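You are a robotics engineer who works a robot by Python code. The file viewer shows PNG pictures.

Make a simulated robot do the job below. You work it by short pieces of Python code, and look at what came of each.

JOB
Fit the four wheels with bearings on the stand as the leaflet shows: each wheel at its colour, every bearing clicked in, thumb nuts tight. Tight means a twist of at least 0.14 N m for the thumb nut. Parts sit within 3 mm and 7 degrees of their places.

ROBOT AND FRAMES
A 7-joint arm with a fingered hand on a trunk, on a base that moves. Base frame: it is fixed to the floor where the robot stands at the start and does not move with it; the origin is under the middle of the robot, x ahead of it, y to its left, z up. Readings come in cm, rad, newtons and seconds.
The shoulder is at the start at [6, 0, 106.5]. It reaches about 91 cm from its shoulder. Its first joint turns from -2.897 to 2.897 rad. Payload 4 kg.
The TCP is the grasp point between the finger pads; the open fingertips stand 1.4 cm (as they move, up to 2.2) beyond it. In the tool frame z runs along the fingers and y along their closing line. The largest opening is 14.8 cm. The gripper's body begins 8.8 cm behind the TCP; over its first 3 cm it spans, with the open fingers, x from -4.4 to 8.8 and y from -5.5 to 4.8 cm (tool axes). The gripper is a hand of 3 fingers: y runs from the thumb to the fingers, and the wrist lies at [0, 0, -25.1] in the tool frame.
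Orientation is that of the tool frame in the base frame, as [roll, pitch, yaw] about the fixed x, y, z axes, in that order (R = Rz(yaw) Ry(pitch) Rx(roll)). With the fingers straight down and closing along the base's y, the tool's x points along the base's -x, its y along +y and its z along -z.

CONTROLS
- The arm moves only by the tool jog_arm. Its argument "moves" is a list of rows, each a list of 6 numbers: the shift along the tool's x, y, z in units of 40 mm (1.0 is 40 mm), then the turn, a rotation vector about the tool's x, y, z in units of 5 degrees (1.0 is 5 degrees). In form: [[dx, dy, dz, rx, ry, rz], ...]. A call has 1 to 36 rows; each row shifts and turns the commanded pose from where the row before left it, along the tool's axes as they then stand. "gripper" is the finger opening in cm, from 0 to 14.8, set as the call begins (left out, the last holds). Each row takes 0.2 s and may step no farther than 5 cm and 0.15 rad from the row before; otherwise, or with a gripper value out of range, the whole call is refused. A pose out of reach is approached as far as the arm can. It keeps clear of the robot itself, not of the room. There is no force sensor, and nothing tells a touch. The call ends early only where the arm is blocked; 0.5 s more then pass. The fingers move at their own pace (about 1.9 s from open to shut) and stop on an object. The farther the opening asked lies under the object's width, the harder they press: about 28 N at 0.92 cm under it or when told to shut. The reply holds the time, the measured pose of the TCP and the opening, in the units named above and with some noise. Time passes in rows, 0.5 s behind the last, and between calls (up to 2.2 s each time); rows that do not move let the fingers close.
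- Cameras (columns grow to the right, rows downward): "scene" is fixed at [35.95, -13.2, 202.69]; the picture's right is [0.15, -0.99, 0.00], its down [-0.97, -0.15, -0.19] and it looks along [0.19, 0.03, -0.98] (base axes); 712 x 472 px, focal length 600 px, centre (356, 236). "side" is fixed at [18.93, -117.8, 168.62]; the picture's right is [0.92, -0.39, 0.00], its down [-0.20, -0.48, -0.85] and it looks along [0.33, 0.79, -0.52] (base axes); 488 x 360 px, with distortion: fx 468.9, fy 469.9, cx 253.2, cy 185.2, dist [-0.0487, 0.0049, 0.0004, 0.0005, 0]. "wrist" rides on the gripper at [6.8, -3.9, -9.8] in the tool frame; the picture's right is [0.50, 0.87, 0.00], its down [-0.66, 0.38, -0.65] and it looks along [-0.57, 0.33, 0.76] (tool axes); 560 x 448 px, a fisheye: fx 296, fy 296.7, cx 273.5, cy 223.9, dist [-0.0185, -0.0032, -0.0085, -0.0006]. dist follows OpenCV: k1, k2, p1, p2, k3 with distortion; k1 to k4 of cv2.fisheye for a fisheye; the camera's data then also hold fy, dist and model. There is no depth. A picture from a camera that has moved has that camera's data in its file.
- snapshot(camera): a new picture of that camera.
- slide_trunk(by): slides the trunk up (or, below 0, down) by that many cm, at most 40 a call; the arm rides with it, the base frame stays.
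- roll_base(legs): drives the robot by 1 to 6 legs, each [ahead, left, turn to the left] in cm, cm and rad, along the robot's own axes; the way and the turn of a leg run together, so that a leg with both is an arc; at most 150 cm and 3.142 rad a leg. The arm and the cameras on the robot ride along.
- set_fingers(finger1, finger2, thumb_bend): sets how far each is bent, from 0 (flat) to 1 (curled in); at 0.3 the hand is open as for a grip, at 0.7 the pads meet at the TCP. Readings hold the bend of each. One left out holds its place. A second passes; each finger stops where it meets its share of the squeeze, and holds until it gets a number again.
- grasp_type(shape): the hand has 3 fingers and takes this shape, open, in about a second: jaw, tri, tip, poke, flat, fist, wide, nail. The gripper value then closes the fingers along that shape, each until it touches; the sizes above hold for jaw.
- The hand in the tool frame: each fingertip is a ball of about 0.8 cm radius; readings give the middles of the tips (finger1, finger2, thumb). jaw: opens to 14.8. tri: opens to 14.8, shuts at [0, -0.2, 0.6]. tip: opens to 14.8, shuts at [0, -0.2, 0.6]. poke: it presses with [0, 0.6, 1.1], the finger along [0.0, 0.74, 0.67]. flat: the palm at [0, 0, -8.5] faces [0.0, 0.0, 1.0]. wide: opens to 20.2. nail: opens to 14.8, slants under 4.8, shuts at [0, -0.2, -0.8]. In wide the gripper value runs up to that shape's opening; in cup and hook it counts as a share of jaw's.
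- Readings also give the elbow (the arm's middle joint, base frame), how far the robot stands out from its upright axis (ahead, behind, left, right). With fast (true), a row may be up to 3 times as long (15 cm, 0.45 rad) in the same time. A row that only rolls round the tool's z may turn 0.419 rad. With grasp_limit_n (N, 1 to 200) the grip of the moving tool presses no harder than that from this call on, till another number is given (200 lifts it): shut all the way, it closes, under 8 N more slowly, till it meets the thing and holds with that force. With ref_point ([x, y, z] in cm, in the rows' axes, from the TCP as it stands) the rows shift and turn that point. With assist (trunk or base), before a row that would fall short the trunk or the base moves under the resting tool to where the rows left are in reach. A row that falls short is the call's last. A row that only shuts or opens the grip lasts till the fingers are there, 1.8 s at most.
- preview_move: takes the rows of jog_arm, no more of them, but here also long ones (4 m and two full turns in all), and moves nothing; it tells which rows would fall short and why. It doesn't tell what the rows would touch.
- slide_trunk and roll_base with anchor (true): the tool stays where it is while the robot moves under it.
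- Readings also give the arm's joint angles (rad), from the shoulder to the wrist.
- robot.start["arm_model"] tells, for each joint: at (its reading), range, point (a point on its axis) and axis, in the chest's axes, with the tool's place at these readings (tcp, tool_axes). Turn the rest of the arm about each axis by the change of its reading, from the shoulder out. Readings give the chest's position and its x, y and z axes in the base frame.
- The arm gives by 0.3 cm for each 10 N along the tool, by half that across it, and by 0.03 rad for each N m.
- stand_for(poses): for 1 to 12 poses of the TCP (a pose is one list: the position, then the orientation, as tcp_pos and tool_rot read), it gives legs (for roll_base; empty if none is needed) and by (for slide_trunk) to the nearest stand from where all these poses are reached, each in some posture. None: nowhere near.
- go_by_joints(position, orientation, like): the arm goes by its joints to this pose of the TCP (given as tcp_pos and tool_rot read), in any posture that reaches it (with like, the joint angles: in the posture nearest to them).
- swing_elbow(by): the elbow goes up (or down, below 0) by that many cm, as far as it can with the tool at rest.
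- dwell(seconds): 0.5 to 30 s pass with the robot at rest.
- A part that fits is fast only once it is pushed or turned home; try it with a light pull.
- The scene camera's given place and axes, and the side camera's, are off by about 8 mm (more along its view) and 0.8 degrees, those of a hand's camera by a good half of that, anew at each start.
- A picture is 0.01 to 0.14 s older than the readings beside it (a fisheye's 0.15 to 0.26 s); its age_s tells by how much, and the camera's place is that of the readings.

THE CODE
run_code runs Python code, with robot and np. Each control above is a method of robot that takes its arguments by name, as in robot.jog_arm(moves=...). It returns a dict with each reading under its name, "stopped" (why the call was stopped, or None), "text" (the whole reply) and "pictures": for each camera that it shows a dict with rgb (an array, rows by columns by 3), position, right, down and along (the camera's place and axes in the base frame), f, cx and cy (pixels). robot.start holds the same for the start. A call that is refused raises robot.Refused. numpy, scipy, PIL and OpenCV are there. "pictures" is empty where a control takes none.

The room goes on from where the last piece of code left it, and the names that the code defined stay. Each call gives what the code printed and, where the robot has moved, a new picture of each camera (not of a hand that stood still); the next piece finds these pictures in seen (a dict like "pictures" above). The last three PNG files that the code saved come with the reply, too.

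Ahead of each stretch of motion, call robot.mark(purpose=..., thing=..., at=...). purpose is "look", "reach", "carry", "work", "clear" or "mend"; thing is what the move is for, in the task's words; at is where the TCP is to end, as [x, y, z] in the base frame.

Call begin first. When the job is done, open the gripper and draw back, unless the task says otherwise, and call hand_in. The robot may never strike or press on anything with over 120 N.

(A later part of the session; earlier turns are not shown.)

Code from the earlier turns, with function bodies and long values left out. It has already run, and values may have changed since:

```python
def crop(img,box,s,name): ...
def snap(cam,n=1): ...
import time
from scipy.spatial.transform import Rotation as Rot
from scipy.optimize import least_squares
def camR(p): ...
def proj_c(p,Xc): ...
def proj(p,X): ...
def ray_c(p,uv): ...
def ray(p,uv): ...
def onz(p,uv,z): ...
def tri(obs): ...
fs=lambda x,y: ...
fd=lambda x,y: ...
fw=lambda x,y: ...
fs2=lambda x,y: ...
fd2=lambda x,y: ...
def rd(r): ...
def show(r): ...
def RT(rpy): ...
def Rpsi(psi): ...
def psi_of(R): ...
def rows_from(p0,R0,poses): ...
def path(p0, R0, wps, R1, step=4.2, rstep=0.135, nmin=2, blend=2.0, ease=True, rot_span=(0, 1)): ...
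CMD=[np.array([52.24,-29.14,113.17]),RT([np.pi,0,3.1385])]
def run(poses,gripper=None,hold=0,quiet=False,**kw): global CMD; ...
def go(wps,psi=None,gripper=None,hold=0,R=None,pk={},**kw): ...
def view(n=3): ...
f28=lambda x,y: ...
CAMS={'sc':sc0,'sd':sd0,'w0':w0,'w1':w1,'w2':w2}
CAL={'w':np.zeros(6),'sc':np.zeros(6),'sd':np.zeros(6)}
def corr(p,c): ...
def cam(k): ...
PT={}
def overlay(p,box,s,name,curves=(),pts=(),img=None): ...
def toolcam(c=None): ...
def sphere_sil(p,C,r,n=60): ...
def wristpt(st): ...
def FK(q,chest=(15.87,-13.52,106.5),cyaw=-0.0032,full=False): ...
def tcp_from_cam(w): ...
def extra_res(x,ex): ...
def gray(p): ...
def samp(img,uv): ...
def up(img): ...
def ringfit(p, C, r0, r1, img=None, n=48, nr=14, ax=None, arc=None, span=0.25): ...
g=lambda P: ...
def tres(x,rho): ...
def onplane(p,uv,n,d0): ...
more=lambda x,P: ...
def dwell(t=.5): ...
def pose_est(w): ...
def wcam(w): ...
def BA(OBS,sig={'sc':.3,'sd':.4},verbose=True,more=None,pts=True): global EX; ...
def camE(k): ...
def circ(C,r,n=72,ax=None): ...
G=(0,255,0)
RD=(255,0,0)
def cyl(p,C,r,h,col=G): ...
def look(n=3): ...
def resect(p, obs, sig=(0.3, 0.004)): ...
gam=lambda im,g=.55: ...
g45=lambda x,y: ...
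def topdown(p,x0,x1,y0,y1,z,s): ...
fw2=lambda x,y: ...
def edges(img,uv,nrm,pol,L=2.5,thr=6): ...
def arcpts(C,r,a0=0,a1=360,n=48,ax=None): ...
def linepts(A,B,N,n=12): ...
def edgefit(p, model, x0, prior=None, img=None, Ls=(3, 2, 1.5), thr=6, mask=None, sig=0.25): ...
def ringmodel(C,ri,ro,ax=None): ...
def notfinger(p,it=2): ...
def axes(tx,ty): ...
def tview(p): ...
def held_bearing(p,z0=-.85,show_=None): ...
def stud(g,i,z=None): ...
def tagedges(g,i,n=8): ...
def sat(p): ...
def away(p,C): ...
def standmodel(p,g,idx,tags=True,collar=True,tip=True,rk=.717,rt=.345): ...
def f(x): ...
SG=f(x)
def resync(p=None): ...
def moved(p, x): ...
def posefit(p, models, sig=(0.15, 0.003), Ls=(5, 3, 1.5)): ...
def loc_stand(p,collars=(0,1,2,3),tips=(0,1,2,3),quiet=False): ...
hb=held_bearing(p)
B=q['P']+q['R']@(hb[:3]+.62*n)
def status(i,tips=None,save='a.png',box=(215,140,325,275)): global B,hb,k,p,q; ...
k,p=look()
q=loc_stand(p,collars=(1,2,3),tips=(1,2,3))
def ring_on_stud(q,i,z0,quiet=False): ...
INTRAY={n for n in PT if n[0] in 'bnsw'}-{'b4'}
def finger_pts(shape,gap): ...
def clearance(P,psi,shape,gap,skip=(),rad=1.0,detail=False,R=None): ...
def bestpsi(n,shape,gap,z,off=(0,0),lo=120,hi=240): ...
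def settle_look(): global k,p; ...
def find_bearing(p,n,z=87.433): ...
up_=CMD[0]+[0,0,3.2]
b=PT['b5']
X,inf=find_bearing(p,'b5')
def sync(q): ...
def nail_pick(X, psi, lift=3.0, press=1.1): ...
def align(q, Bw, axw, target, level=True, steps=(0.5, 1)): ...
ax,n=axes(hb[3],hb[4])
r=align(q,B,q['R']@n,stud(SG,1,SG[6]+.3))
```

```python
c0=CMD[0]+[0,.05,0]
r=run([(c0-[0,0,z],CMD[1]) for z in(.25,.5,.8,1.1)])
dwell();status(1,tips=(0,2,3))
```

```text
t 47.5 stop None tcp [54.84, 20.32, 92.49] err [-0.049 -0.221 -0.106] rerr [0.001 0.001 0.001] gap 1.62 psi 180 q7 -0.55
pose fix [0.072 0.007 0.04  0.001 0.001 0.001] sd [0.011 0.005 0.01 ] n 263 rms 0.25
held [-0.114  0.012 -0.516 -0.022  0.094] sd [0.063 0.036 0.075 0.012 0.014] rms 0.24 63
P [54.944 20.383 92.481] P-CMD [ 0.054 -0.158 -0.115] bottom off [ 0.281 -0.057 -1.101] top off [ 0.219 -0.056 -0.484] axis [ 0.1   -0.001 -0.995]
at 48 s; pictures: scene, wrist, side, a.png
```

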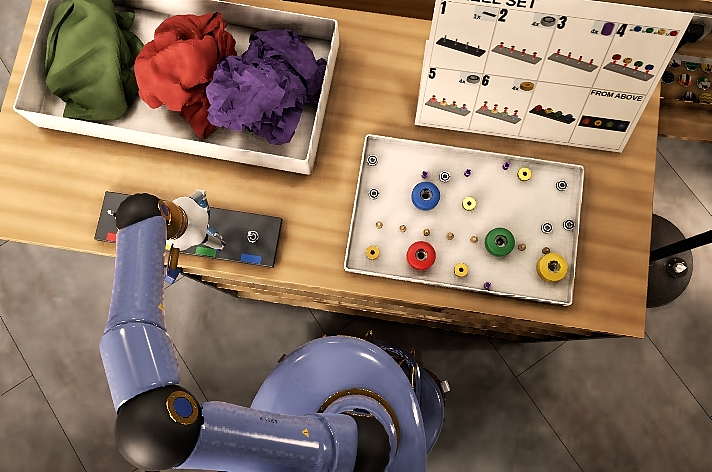

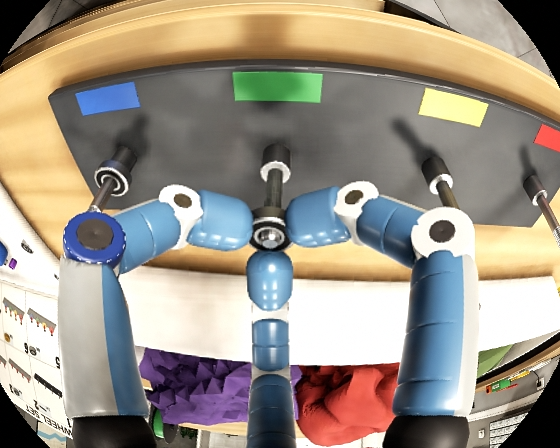

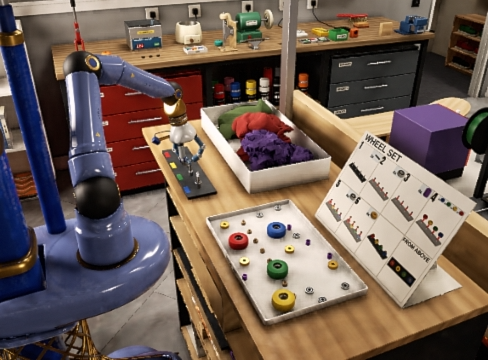

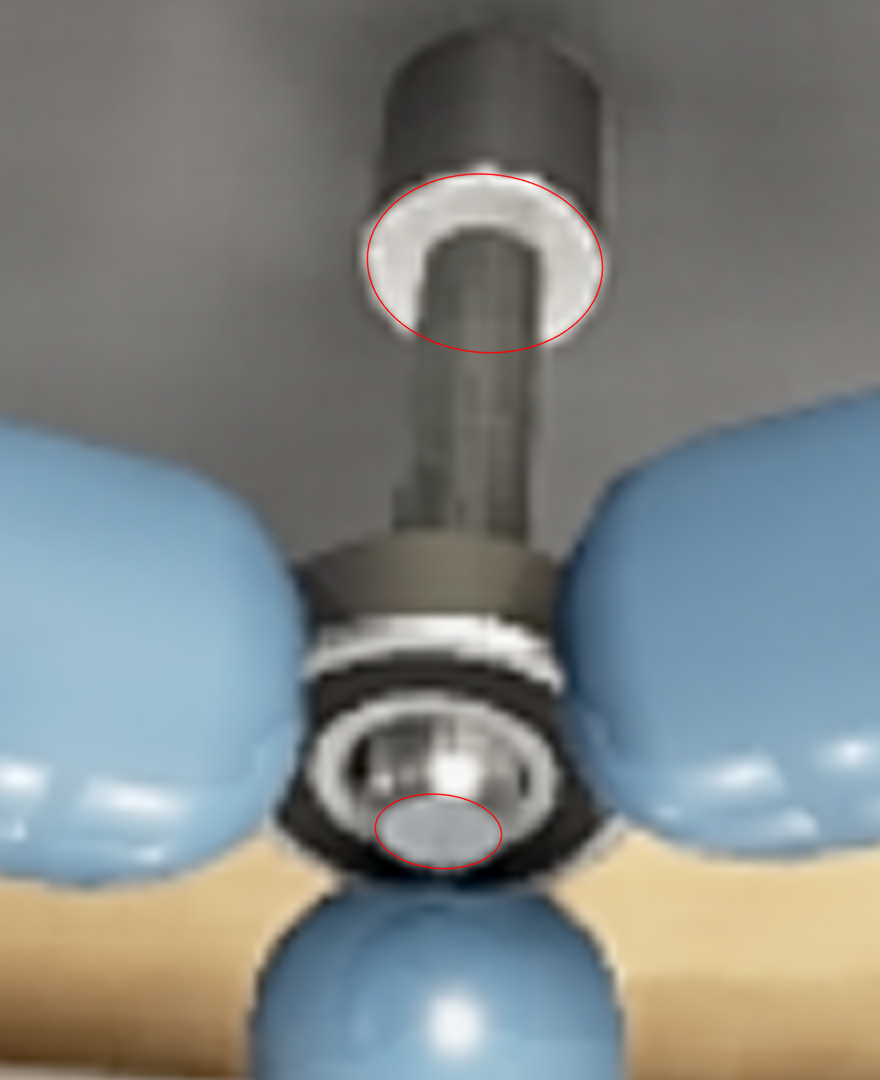

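```python
c0=CMD[0]+[-.02,.06,0]
r=run([(c0-[0,0,z],CMD[1]) for z in(.7,1.6,2.4,2.9)])
r=run([],gripper=3.3,hold=1,grasp_limit_n=20)
dwell();k,p=look();q=loc_stand(p,collars=(2,3),tips=(0,2,3));print(q['P'],q['P']-CMD[0])
ring_on_stud(q,1,SG[5]+.68)
overlay(p,(215,160,325,295),8,'a.png',img=gam(p['rgbf'],.7),curves=[(proj(q,circ(stud(SG,1,SG[6]),.31)),RD),(proj(q,circ(stud(SG,1,SG[5]+.68),.918)),RD)])
```

```text
t 49.2 stop None tcp [54.84, 20.53, 89.58] err [-0.029 -0.071 -0.116] rerr [ 0.001  0.003 -0.001] gap 1.68 psi 180 q7 -0.56
t 50.5 stop None tcp [54.79, 20.58, 89.78] err [-0.079 -0.021  0.084] rerr [0.002 0.    0.001] gap 3.2 psi 180 q7 -0.56
pose fix [ 0.019 -0.061  0.014  0.     0.    -0.001] sd [0.005 0.005 0.01 ] n 164 rms 0.19
[54.831 20.608 89.691] [-0.038  0.007 -0.005]
ring on stud 1 off [ 0.04  -0.002] above collar 0.734 tilt [0.    0.002] rms 0.19 74
at 51 s; pictures: scene, wrist, side, a.png
```

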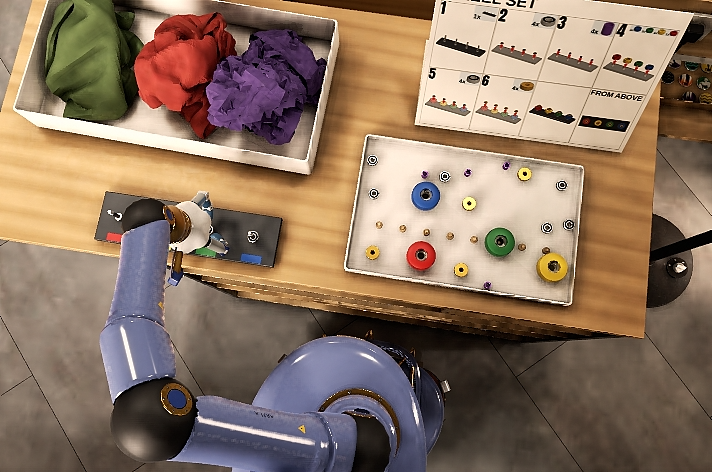

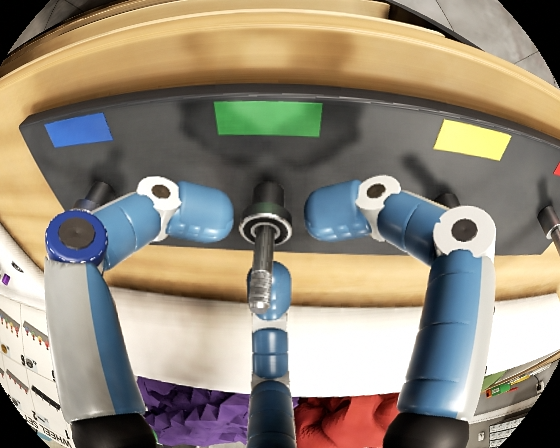

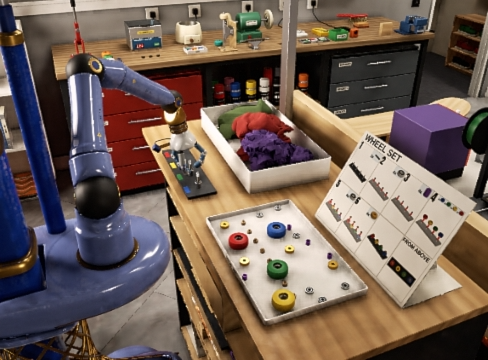

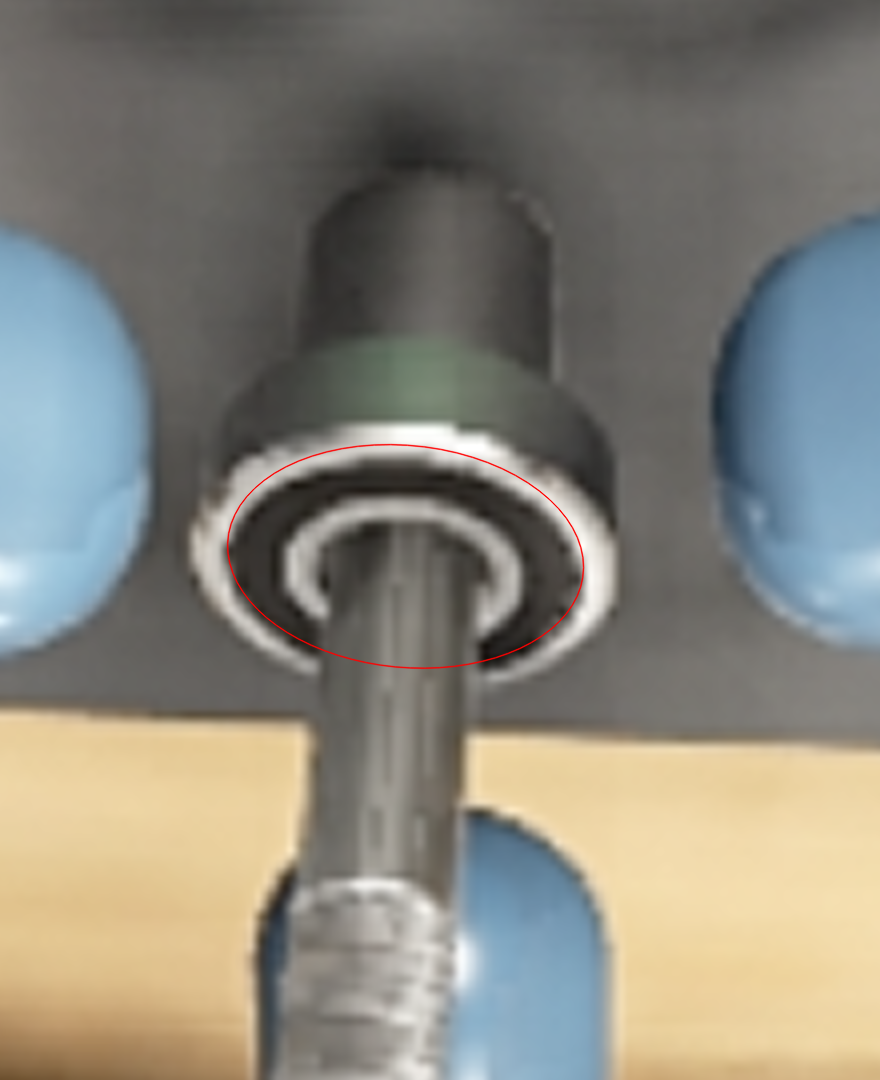

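```python
INTRAY-={'b5'}
AXOFF=np.array([.05,0,0])
def to_tray(n,psi,z,gripper,off=(0,0),zc=95.2,**kw):
    b=PT[n][:2]+np.array(off);c0=CMD[0].copy()
    # straight up off the stud first, then over
    pre=[]
    if c0[2]<93.2:
        m=int(np.ceil((93.6-c0[2])/2.2));pre=[(np.r_[c0[:2],z_],CMD[1]) for z_ in c0[2]+(93.6-c0[2])*np.linspace(0,1,m+1)[1:]**1.3]
    s=pre[-1][0] if pre else c0
    v=b-s[:2];v/=np.linalg.norm(v)
    ps=pre+path(s,CMD[1],[np.r_[s[:2],zc+1],np.r_[b-2*v,max(zc-1,z+2)],np.r_[b,z]],Rpsi(psi),blend=3,rot_span=(.1,.9))
    return run(ps,gripper=gripper,**kw)
robot.mark(purpose='reach',thing='third lower bearing',at=[*PT['b7'][:2],86.5])
CMD[0]=q['P'].copy()
r=to_tray('b7',175,89.8,3.3)
settle_look();X,inf=find_bearing(p,'b7')
overlay(p,(100,90,440,340),4.5,'a.png',pts=[(proj(p,PT[n])[0],G) for n in INTRAY])
```

```text
t 55.5 stop None tcp [65.35, -45.02, 89.64] err [-0.208 -0.166 -0.16 ] rerr [ 0.002 -0.    -0.002] gap 3.23 psi 175 q7 -2.011
bearing b7 [ 65.522 -44.822  87.378] vs map [-0.036  0.033 -0.056] rms 0.14 95 rel [ 0.171  0.139 -2.248]
at 56 s; pictures: scene, wrist, side, a.png
```

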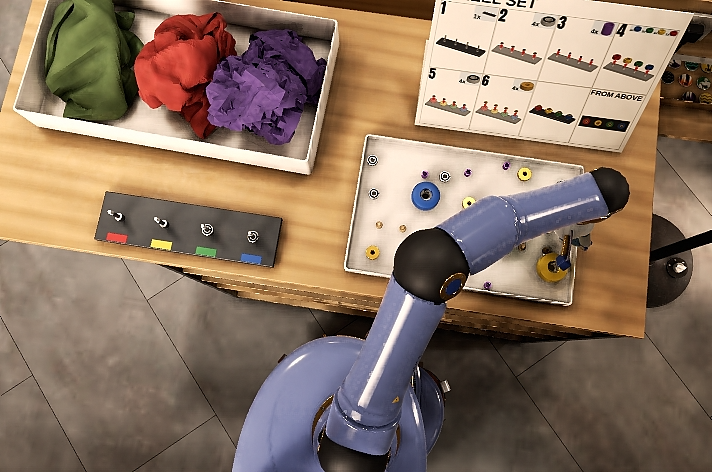

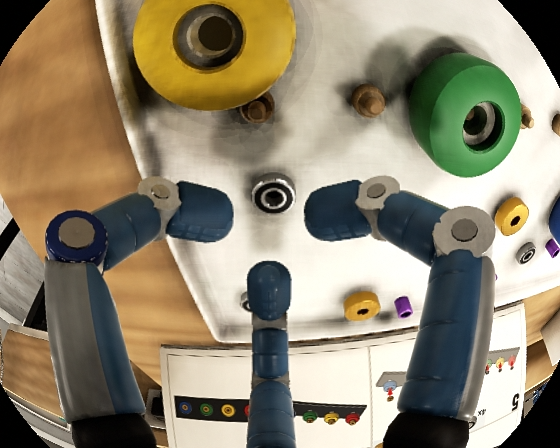

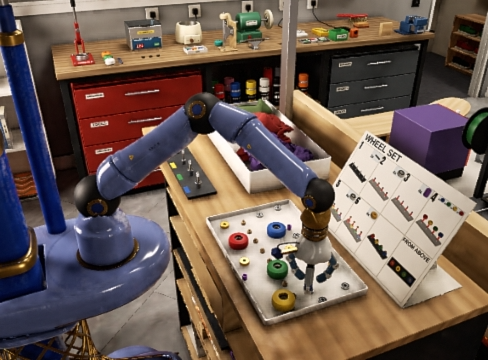

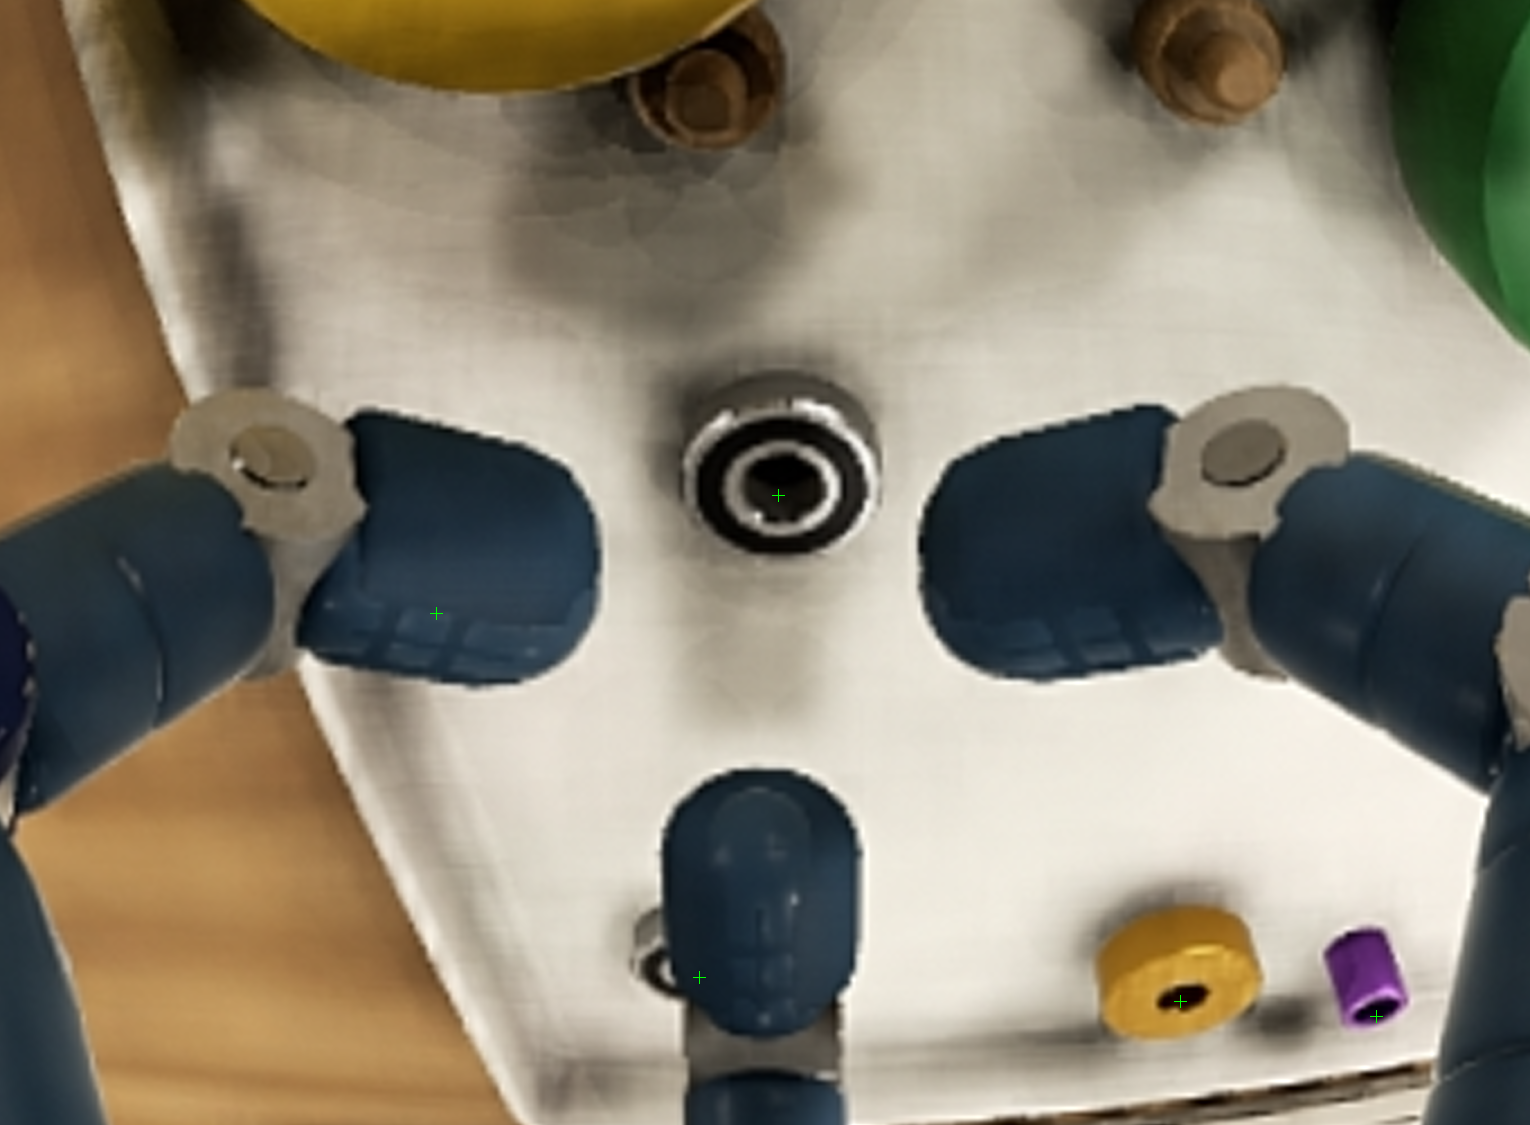

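```python
def nail_pick(X,psi,press=1.15):
    c0=CMD[0].copy();t=np.r_[X[:2],X[2]-press];R=Rpsi(psi);dz=t[2]-c0[2]
    run([(np.r_[t[:2],c0[2]+dz*u],R) for u in(.4,.75,.93,1)])
    r=run([],gripper=0,hold=1,grasp_limit_n=5)
    r=dwell();print('gap',r['finger_gap'])
    if r['finger_gap']>2.12: r=dwell();print('gap',r['finger_gap'])
    return r
def to_stud(i,z,psi=180,lift=(.6,1.4),zc=97,bias=(-.25,-.13,.08),**kw):
    c0=CMD[0].copy();S1=stud(SG,i)+AXOFF+np.array(bias)
    ps=[(c0+[0,0,z_],CMD[1]) for z_ in lift];s=ps[-1][0]
    v=S1[:2]-s[:2];v/=np.linalg.norm(v)
    ps+=path(s,CMD[1],[np.r_[s[:2],zc-1.5],np.r_[S1[:2]-6*v,zc],np.r_[S1[:2],zc-.5],np.r_[S1[:2],z+bias[2]]],Rpsi(psi),blend=4,rot_span=(.1,.9))
    return run(ps,**kw)
CMD[0]=p['P'].copy()
r=nail_pick(X,175)
if 1.8<r['finger_gap']<2.2:
    robot.mark(purpose='carry',thing='third lower bearing',at=list(stud(SG,2,89.3)))
    r=to_stud(2,94.1)
    dwell();status(2,tips=(0,1,3))
```

```text
t 57.3 stop None tcp [65.62, -44.82, 86.34] err [0.098 0.002 0.112] rerr [-0.001 -0.003 -0.003] gap 3.37 psi 175 q7 -2.023
t 58.0 stop None tcp [65.62, -44.87, 86.38] err [ 0.098 -0.048  0.152] rerr [-0.002 -0.002 -0.003] gap 2.49 psi 175 q7 -2.021
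gap 1.91
t 63.7 stop None tcp [54.88, 29.24, 94.34] err [0.311 0.027 0.16 ] rerr [ 0.001  0.005 -0.004] gap 1.79 psi 180 q7 -0.501
pose fix [ 0.059 -0.124  0.02   0.001  0.001 -0.   ] sd [0.018 0.007 0.012] n 266 rms 0.18
held [ 0.088 -0.195 -0.714 -0.068 -0.191] sd [0.055 0.031 0.068 0.015 0.02 ] rms 0.16 64
P [54.897 29.122 94.373] P-CMD [ 0.328 -0.091  0.193] bottom off [ 0.077 -0.369  0.986] top off [-0.042 -0.347  1.595] axis [ 0.192 -0.035 -0.981]
at 64 s; pictures: scene, wrist, side, a.png
```

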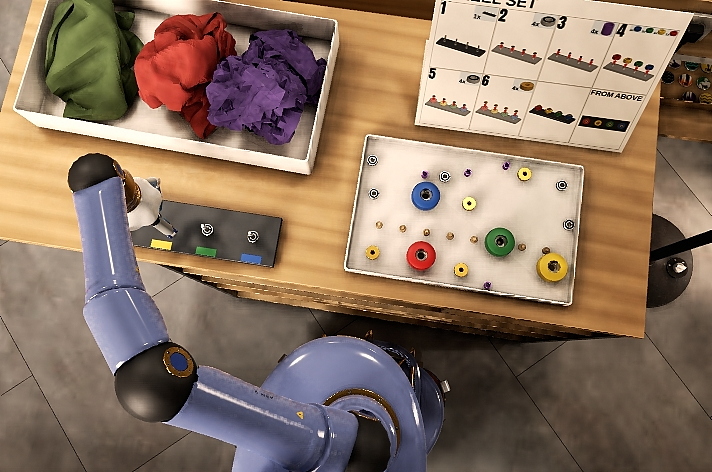

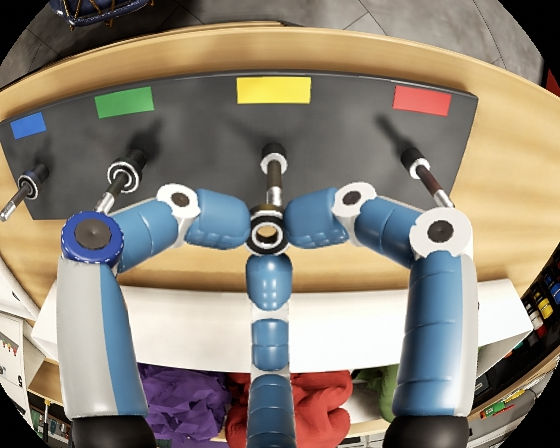

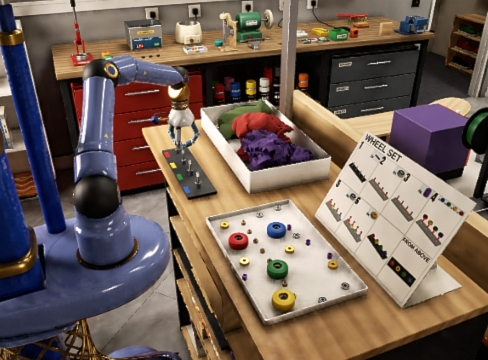

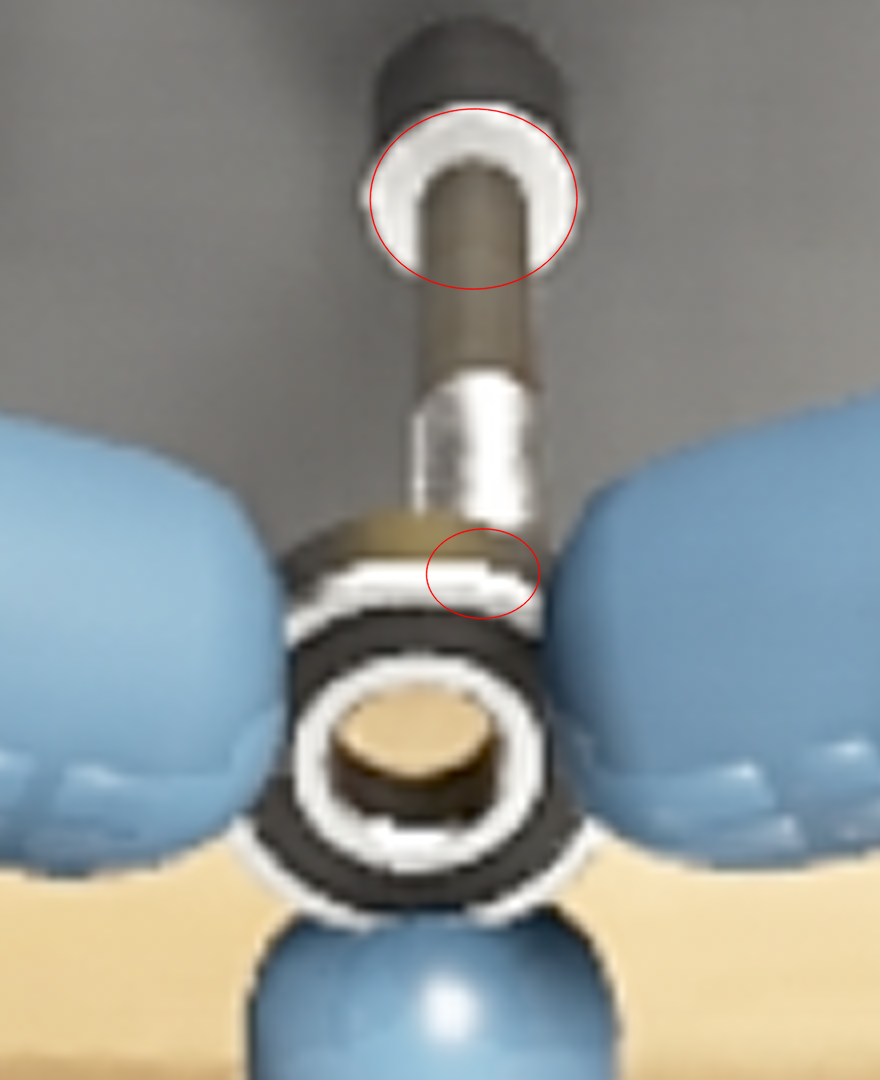

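```python
CMD[0]=q['P'].copy()
ax,n=axes(hb[3],hb[4])
r=align(q,B,q['R']@n,stud(SG,2,SG[6]+.28)+AXOFF)
dwell();status(2,tips=(0,1,3))
```

```text
t 65.1 stop None tcp [54.91, 29.66, 93.66] err [ 0.061  0.166 -0.004] rerr [ 0.001 -0.001 -0.003] gap 1.79 psi 180 q7 -0.553
pose fix [ 0.077 -0.185 -0.054  0.001  0.014  0.   ] sd [0.024 0.007 0.018] n 278 rms 0.21
held [ 0.021 -0.193 -0.655 -0.08  -0.186] sd [0.055 0.03  0.067 0.015 0.02 ] rms 0.17 62
P [54.952 29.444 93.618] P-CMD [ 0.103 -0.05  -0.046] bottom off [ 0.201 -0.072  0.164] top off [ 0.204 -0.08   0.784] axis [-0.005  0.014 -1.   ]
at 66 s; pictures: scene, wrist, side, a.png
```

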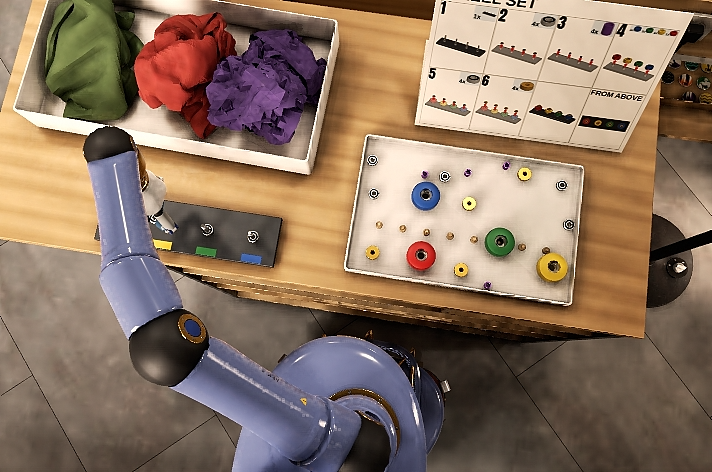

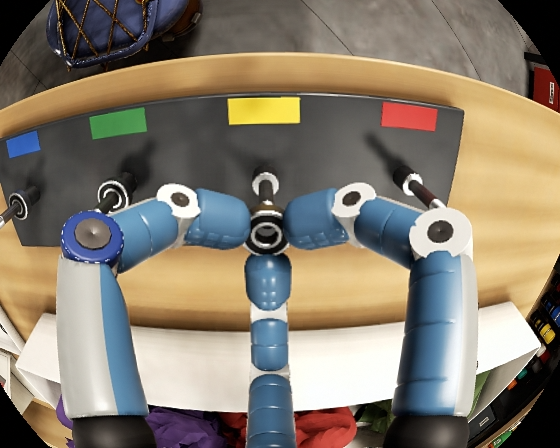

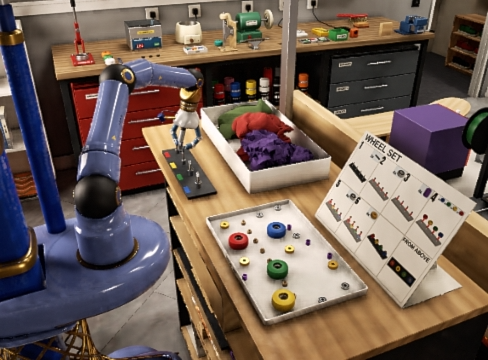

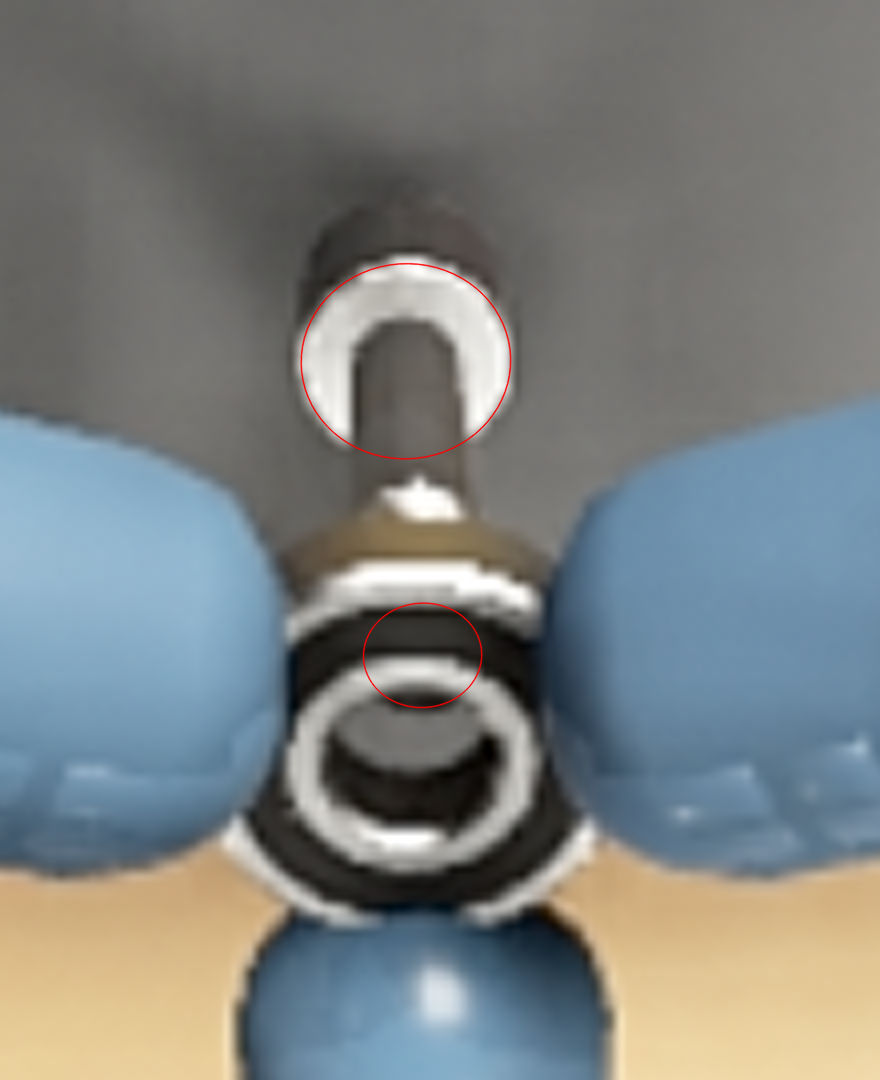

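```python
SV={}
for kk in CAMS:
    if kk[0]=='w' and 'P' in CAMS[kk] and CAMS[kk]['P'][1]>5: SV[kk]=CAMS[kk]['P']
print({k_:v.round(1).tolist() for k_,v in SV.items()})
def sm(p,g,col,tp,rk,rt,rings):
    m1=sum([tagedges(g,i) for i in range(4)],[])
    m2=standmodel(p,g,col,tip=False,rk=rk)+standmodel(p,g,tp,collar=False,rt=rt)
    return m1,m2
DATA=[]
nb={}
for kk,P in SV.items():
    t=CAMS[kk]['st']['clock'];done=[0] if t>33.5 else [];done+=[1] if t>49 else []
    over=int(round((P[1]-11.5)/8.915));held=CAMS[kk]['st']['finger_gap']<2.5
    col=[i for i in range(4) if i not in done];tp=[i for i in range(4) if not(i==over and held and P[2]<95)]
    pp=cam(kk);qq=loc_stand(pp,collars=col,tips=tp,quiet=True)
    rec=[]
    for j,(img,mask) in enumerate(((sat(pp),None),(gray(pp),notfinger(pp)))):
        m=sm(pp,SG,col,tp,.718,.308,None)[j]
        X=np.vstack([a[0][0] for a in m]);N=np.vstack([a[0][1] for a in m]);T=np.vstack([a[0][2] for a in m]);pol=np.concatenate([np.full(len(a[0][0]),a[1]) for a in m])
        uv=proj(qq,X);t_=proj(qq,X+.01*T)-uv;t_/=np.linalg.norm(t_,axis=1)[:,None];nrm=np.c_[t_[:,1],-t_[:,0]];nrm*=np.sign(((proj(qq,X+.01*N)-uv)*nrm).sum(1))[:,None]
        d,g_,ok=edges(img,uv,nrm,pol,2,12);ok&=(uv[:,0]>4)&(uv[:,0]<555)&(uv[:,1]>4)&(np.hypot(uv[:,0]-273.5,uv[:,1]-223.9)<290)
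        if mask is not None: ok&=samp(mask.astype(np.float32),uv)>.5
        rec.append((ok,uv+d[:,None]*nrm,nrm))
    DATA.append((kk,col,tp,rec,qq['fit']['x']))
def unpack(x): return np.r_[x[:3],8.915,x[3:9]],x[9],x[10],x[11:14]
def resS(x,ret=False):
    g,rk,rt,dc=unpack(x);out=[dc/.002];per=[]
    for j,(kk,col,tp,rec,_) in enumerate(DATA):
        e=x[14+6*j:20+6*j];pp=corr(CAMS[kk],CAL['w']+np.r_[0,0,0,dc]);qq=moved(pp,e);ms=sm(CAMS[kk],g,col,tp,rk,rt,None);rr=[]
        for m,(ok,E,nrm) in zip(ms,rec):
            X=np.vstack([a[0][0] for a in m]);rr.append((((proj(qq,X)-E)*nrm).sum(1)/.4)[ok])
        out+=rr+[e[:3]/.08,e[3:]/.002];per.append([np.median(np.abs(a))*.6 for a in rr])
    return per if ret else np.concatenate(out)
x0=np.r_[SG[:3],SG[4:],.718,.308,0,0,0,np.concatenate([d[4] for d in DATA])]
t0=time.time();s=least_squares(resS,x0,loss='soft_l1',f_scale=1.,x_scale='jac',max_nfev=12);print(time.time()-t0)
print(x0[:14]);print(s.x[:14].round(4).tolist());print(np.sqrt(np.diag(np.linalg.pinv(s.jac.T@s.jac)))[:14].round(4).tolist())
for d,e,pr in zip(DATA,s.x[14:].reshape(-1,6),resS(s.x,True)): print(d[0],e,np.round(pr,2))
```

```text
{'w13': [54.9, 11.3, 95.7], 'w14': [54.7, 11.5, 93.6], 'w15': [54.8, 11.5, 92.6], 'w16': [54.7, 11.5, 92.8], 'w17': [54.7, 11.6, 92.9], 'w19': [55.2, 20.7, 94.2], 'w20': [55.0, 20.5, 93.7], 'w21': [54.9, 20.4, 92.4], 'w22': [54.8, 20.7, 89.7], 'w24': [54.8, 29.2, 94.4], 'w25': [54.9, 29.6, 93.7]}
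9.183810710906982
[54.711 11.513 -0.003 87.771 89.262 93.493 -4.677 -3.167  1.994  0.718  0.308  0.     0.     0.   ]
[54.6158, 11.5421, -0.0032, 87.713, 89.1914, 93.4474, -4.6718, -3.1679, 1.992, 0.7192, 0.2902, 0.0051, 0.0009, 0.0002]
[0.0416, 0.0349, 0.0019, 0.0294, 0.0335, 0.0347, 0.0042, 0.005, 0.0012, 0.0012, 0.0096, 0.0024, 0.0013, 0.0014]
w13 [-0.033  0.012 -0.048  0.001 -0.004  0.   ] [0.15 0.24]
w14 [0.018 0.059 0.017 0.    0.    0.001] [0.21 0.28]
w15 [-0.044  0.058 -0.012  0.     0.001 -0.001] [0.15 0.31]
w16 [ 0.015  0.064  0.01  -0.     0.001  0.001] [0.2  0.27]
w17 [-0.02   0.047  0.048  0.001  0.     0.   ] [0.18 0.31]
w19 [ 0.006 -0.018  0.067 -0.001 -0.003 -0.001] [0.14 0.41]
w20 [-0.003 -0.026 -0.001 -0.     0.001  0.001] [0.18 0.31]
w21 [0.045 0.025 0.007 0.001 0.001 0.001] [0.18 0.38]
w22 [-0.025 -0.044 -0.015 -0.     0.    -0.001] [0.23 0.17]
w24 [ 0.037 -0.107 -0.011 -0.    -0.    -0.001] [0.14 0.34]
w25 [-0.01  -0.17  -0.054 -0.001  0.001 -0.   ] [0.14 0.33]
at 66 s; pictures: none, as the robot has not moved
```

```python
g,RK,RTIP,dc=unpack(s.x)
CAL['w']=CAL['w']+np.r_[0,.06,0,dc]
SG=g.copy();SG[0]+=.045;SG[4:7]+=.04;print(SG)
def loc_stand(p,collars=(0,1,2,3),tips=(0,1,2,3),quiet=False):
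    m1=sum([tagedges(SG,i) for i in range(4)],[])
    m2=standmodel(p,SG,[c for c in collars if c not in COVERED],tip=False,rk=RK)+standmodel(p,SG,tips,collar=False,rt=RTIP)
    q=posefit(p,[(m1,sat(p),None),(m2,gray(p),notfinger(p))],sig=(.15,.0012));f=q['fit']
    if not quiet: print('pose fix',f['x'],'sd',f['sd'][:3],'n',f['n'],'rms %.2f'%f['rms'])
    return q
COVERED={0,1}
def offs(kk,i):
    pp=cam(kk);qq=loc_stand(pp,tips=[j for j in range(4) if j!=i]);h=held_bearing(pp);ax,n=axes(h[3],h[4])
    print(kk,'bottom off',qq['P']+qq['R']@(h[:3]+.62*n)-stud(SG,i,SG[6]))
offs('w14',0);offs('w20',1);offs('w25',2)
for kk,ii in(('w17',[0]),('w22',[1]),('w24',[0,1]),('w25',[0,1]),('w19',[0])):
    qq=loc_stand(cam(kk),quiet=True,tips=())
    for i in ii: ring_on_stud(qq,i,SG[5]+.7)
```

```text
[54.661 11.542 -0.003  8.915 87.753 89.231 93.487 -4.672 -3.168  1.992]
pose fix [ 0.012  0.062  0.032 -0.    -0.     0.001] sd [0.009 0.007 0.017] n 178 rms 0.21
held [ 0.031 -0.076 -0.897  0.006 -0.002] sd [0.047 0.026 0.056 0.01  0.012] rms 0.13 68
w14 bottom off [-0.005  0.013  0.38 ]
pose fix [-0.001 -0.029 -0.004 -0.     0.     0.001] sd [0.008 0.007 0.008] n 233 rms 0.23
held [ 0.001 -0.113 -0.738  0.024  0.197] sd [0.059 0.033 0.072 0.009 0.011] rms 0.15 57
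w20 bottom off [ 0.08  -0.031  0.295]
pose fix [-0.022 -0.17  -0.038 -0.     0.    -0.   ] sd [0.008 0.006 0.009] n 254 rms 0.15
held [ 0.025 -0.183 -0.654 -0.078 -0.182] sd [0.055 0.03  0.068 0.015 0.02 ] rms 0.16 62
w25 bottom off [ 0.15  -0.074  0.184]
ring on stud 0 off [ 0.103 -0.014] above collar 0.648 tilt [-0.007  0.002] rms 0.11 74
ring on stud 1 off [ 0.052 -0.005] above collar 0.729 tilt [0.001 0.007] rms 0.19 74
ring on stud 0 off [ 0.041 -0.015] above collar 0.729 tilt [0.001 0.015] rms 0.11 74
ring on stud 1 off [ 0.106 -0.093] above collar 0.608 tilt [0.    0.001] rms 0.13 74
ring on stud 0 off [ 0.036 -0.024] above collar 0.719 tilt [0.004 0.008] rms 0.11 74
ring on stud 1 off [ 0.048 -0.037] above collar 0.698 tilt [ 0.007 -0.006] rms 0.12 67
ring on stud 0 off [ 0.059 -0.052] above collar 0.696 tilt [0.004 0.016] rms 0.17 73
at 66 s; pictures: none, as the robot has not moved
```

```python
def held_bearing(p,z0=-.85,show_=None,quiet=False):
    q=tview(p);m=notfinger(p)
    X=ringfit(q,np.array([0,0,z0]),.4,.8,span=.3)[0]
    def model(x):
        ax,n=axes(x[3],x[4]);return ringmodel(x[:3],.617+x[5],.918-x[5],ax)
    x,inf=edgefit(q,model,[*X,0,0,0],prior=lambda x:np.r_[(x[2]-z0)/.3,x[3]/.3,x[4]/.3,x[5]/.03],mask=m,Ls=(4,3,2,1.5))
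    if not quiet: print('held',x,'sd',inf['sd'].round(3),'rms %.2f'%inf['rms'],inf['n'])
    return x
def ring_on_stud(q,i,z0,quiet=False,prior=.04):
    C=stud(SG,i,z0)+AXOFF;a=away(q,C)
    def model(x):
        ax,n=axes(x[3],x[4]);return [(arcpts(x[:3],.617+x[5],a+55,a+305,30,ax),-1),(arcpts(x[:3],.918-x[5],a+40,a+320,44,ax),1)]
    x,inf=edgefit(q,model,[*C,0,0,0],prior=lambda x:np.r_[(x[:2]-C[:2])/prior,x[3:5]/.08,x[5]/.03],mask=notfinger(q),Ls=(2.5,2,1.5))
    if not quiet: print('ring on stud',i,'off',x[:2]-C[:2],'above collar %.3f'%(x[2]-SG[5]),'tilt',x[3:],'rms %.2f'%inf['rms'],inf['n'])
    return x
for kk in('w12','w13','w14','w19','w20','w24','w25'): print(kk,end=' ');held_bearing(cam(kk))
offs('w14',0);offs('w20',1);offs('w25',2)
```

```text
w12 held [ 0.067  0.02  -0.975 -0.     0.017 -0.   ] sd [0.034 0.02  0.041 0.008 0.009 0.002] rms 0.16 86
w13 held [ 0.035 -0.077 -0.911 -0.001 -0.008  0.   ] sd [0.046 0.025 0.055 0.01  0.012 0.003] rms 0.16 69
w14 held [ 0.031 -0.076 -0.898  0.006 -0.002 -0.   ] sd [0.049 0.027 0.058 0.01  0.012 0.003] rms 0.13 68
w19 held [-0.007 -0.114 -0.753  0.028  0.192 -0.002] sd [0.068 0.038 0.082 0.01  0.013 0.004] rms 0.18 58
w20 held [ 0.057 -0.143 -0.805  0.029  0.206 -0.005] sd [0.067 0.037 0.081 0.01  0.012 0.004] rms 0.14 57
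w24 held [ 0.08  -0.178 -0.698 -0.069 -0.19   0.002] sd [0.055 0.031 0.068 0.015 0.02  0.003] rms 0.17 64
w25 held [ 0.021 -0.18  -0.648 -0.079 -0.183  0.   ] sd [0.056 0.03  0.069 0.015 0.02  0.003] rms 0.16 62
pose fix [ 0.012  0.062  0.032 -0.    -0.     0.001] sd [0.009 0.007 0.017] n 178 rms 0.21
held [ 0.031 -0.076 -0.898  0.006 -0.002 -0.   ] sd [0.049 0.027 0.058 0.01  0.012 0.003] rms 0.13 68
w14 bottom off [-0.005  0.013  0.381]
pose fix [-0.001 -0.029 -0.004 -0.     0.     0.001] sd [0.008 0.007 0.008] n 233 rms 0.23
held [ 0.057 -0.143 -0.805  0.029  0.206 -0.005] sd [0.067 0.037 0.081 0.01  0.012 0.004] rms 0.14 57
w20 bottom off [-0.001 -0.025  0.35 ]
pose fix [-0.022 -0.17  -0.038 -0.     0.    -0.   ] sd [0.008 0.006 0.009] n 254 rms 0.15
held [ 0.021 -0.18  -0.648 -0.079 -0.183  0.   ] sd [0.056 0.03  0.069 0.015 0.02  0.003] rms 0.16 62
w25 bottom off [ 0.155 -0.074  0.178]
at 66 s; pictures: none, as the robot has not moved
```

```python
c0=CMD[0]+[-.08,.08,0]
r=run([(c0-[0,0,z],CMD[1]) for z in(.05,.3,.6,.95)])
dwell();status(2,tips=(0,1,3))
```

```text
t 66.8 stop None tcp [54.75, 29.7, 92.54] err [-0.019  0.126 -0.174] rerr [ 0.003  0.    -0.003] gap 1.79 psi 180 q7 -0.559
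pose fix [-0.012 -0.129  0.039 -0.     0.    -0.   ] sd [0.006 0.006 0.009] n 238 rms 0.18
held [ 0.049 -0.186 -0.725 -0.076 -0.159 -0.003] sd [0.051 0.028 0.063 0.014 0.018 0.003] rms 0.13 62
P [54.722 29.522 92.57 ] P-CMD [-0.047 -0.052 -0.144] bottom off [-0.001  0.001 -0.806] top off [ 0.008 -0.014 -0.186] axis [-0.015  0.024 -1.   ]
at 67 s; pictures: scene, wrist, side, a.png
```

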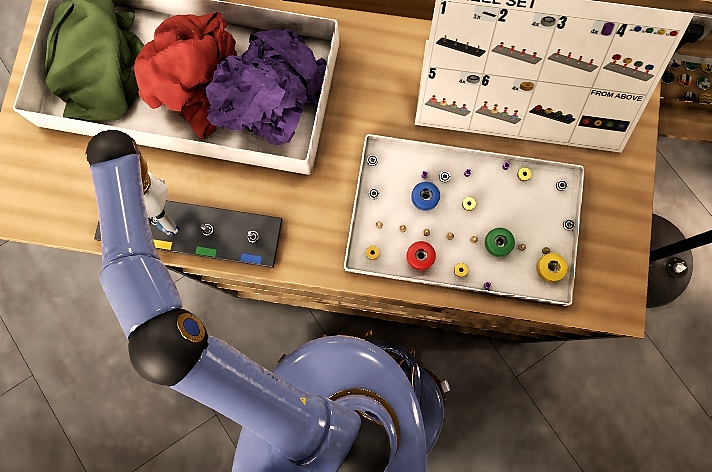

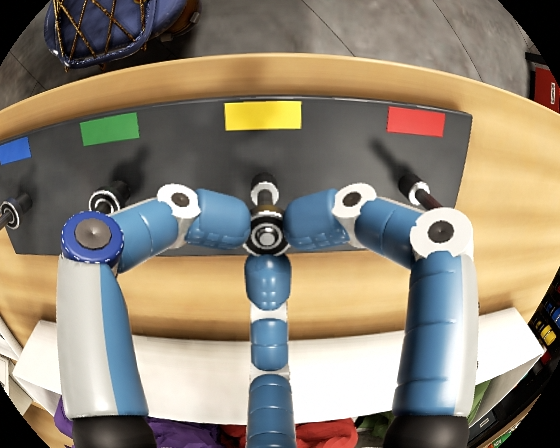

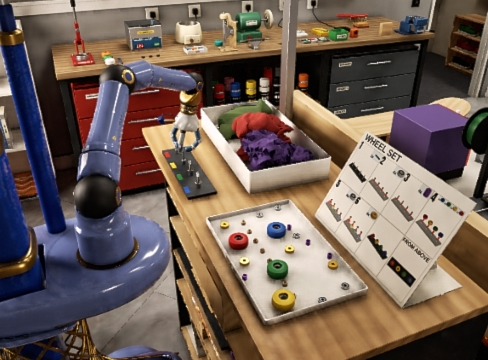

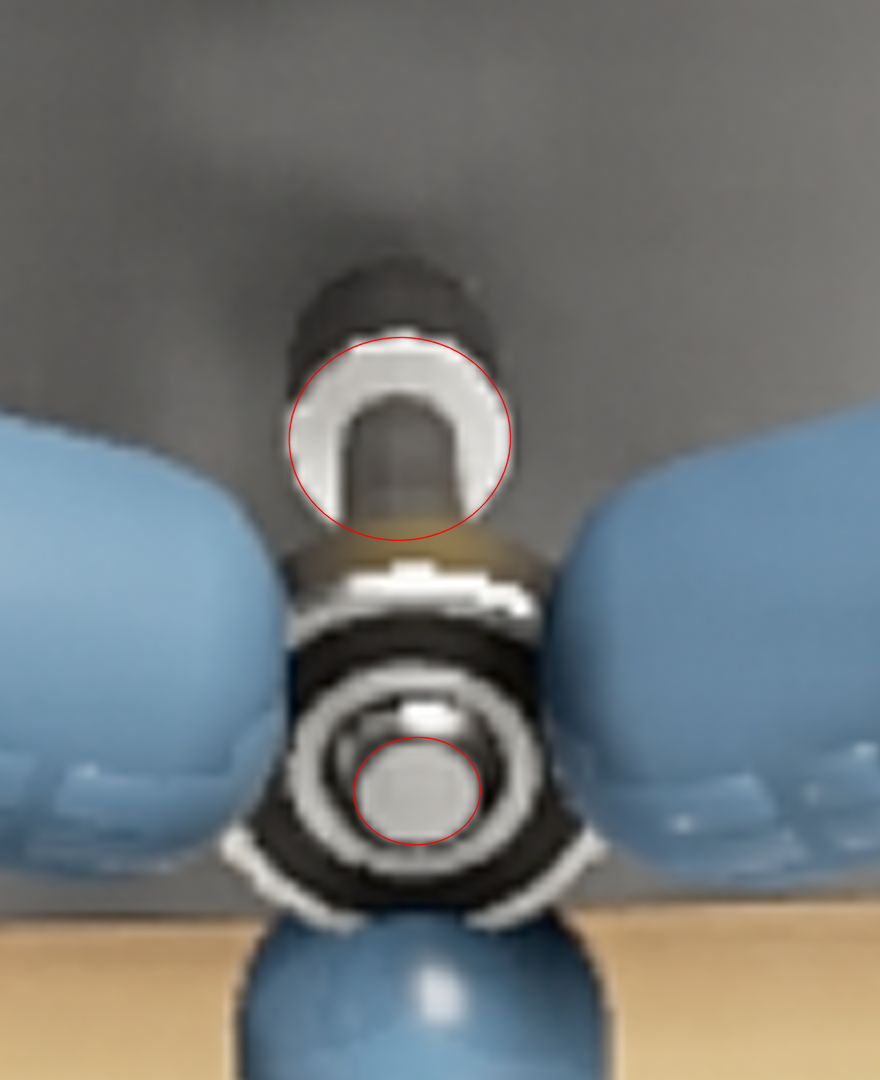

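```python
def slide_release(dz,gap,lat=(0,0)):
    c0=CMD[0]+[lat[0],lat[1],0]
    run([(c0-[0,0,dz*u],CMD[1]) for u in(.22,.55,.85,1)])
    return run([],gripper=gap,hold=1,grasp_limit_n=20)
r=slide_release(3.3,3.1,(.02,0))
COVERED.add(2);INTRAY-={'b7'}
k,p=look(2);q=loc_stand(p,tips=(0,1,3));ring_on_stud(q,2,SG[5]+.7);CMD[0]=q['P'].copy()
overlay(p,(215,160,325,295),5,'b.png',img=gam(p['rgbf'],.7))
print(clearance([PT['b2'][0],PT['b2'][1]-.35,86.6],210,'nail',3.1,('b2',),detail=True))
robot.mark(purpose='reach',thing='fourth lower bearing',at=[*PT['b2'][:2],86.5])
r=to_tray('b2',210,89.8,3.1,off=(.2,-.2))
settle_look();X,inf=find_bearing(p,'b2')
overlay(p,(100,90,440,340),4.5,'a.png',pts=[(proj(p,PT[n])[0],G) for n in INTRAY],curves=[(proj(p,np.linspace([55,y,88.12],[78,y,88.12],30)),RD) for y in(-7.3,-6.9)])
```

```text
t 68.5 stop None tcp [54.78, 29.69, 89.36] err [-0.009  0.116 -0.054] rerr [ 0.002  0.001 -0.003] gap 1.79 psi 180 q7 -0.578
t 69.7 stop None tcp [54.79, 29.73, 89.38] err [ 0.001  0.156 -0.034] rerr [ 0.003  0.    -0.003] gap 3.0 psi 180 q7 -0.578
pose fix [-0.08  -0.082  0.039 -0.001 -0.008 -0.   ] sd [0.004 0.005 0.008] n 164 rms 0.14
ring on stud 2 off [-0.059  0.009] above collar 0.734 tilt [ 0.003  0.004 -0.001] rms 0.14 74
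[(np.float64(0.21), 'wallL'), (np.float64(0.75), 'wb'), (np.float64(0.99), 'b1'), (np.float64(2.88), 'peg0')]
t 73.2 stop None tcp [67.48, -10.84, 89.59] err [ 0.012 -0.208 -0.21 ] rerr [-0.003  0.003 -0.004] gap 3.09 psi 210 q7 -1.909
bearing b2 [ 67.367 -10.271  87.375] vs map [ 0.099  0.161 -0.06 ] rms 0.22 96 rel [-0.113  0.539 -2.181]
at 74 s; pictures: scene, wrist, side, b.png, a.png
```

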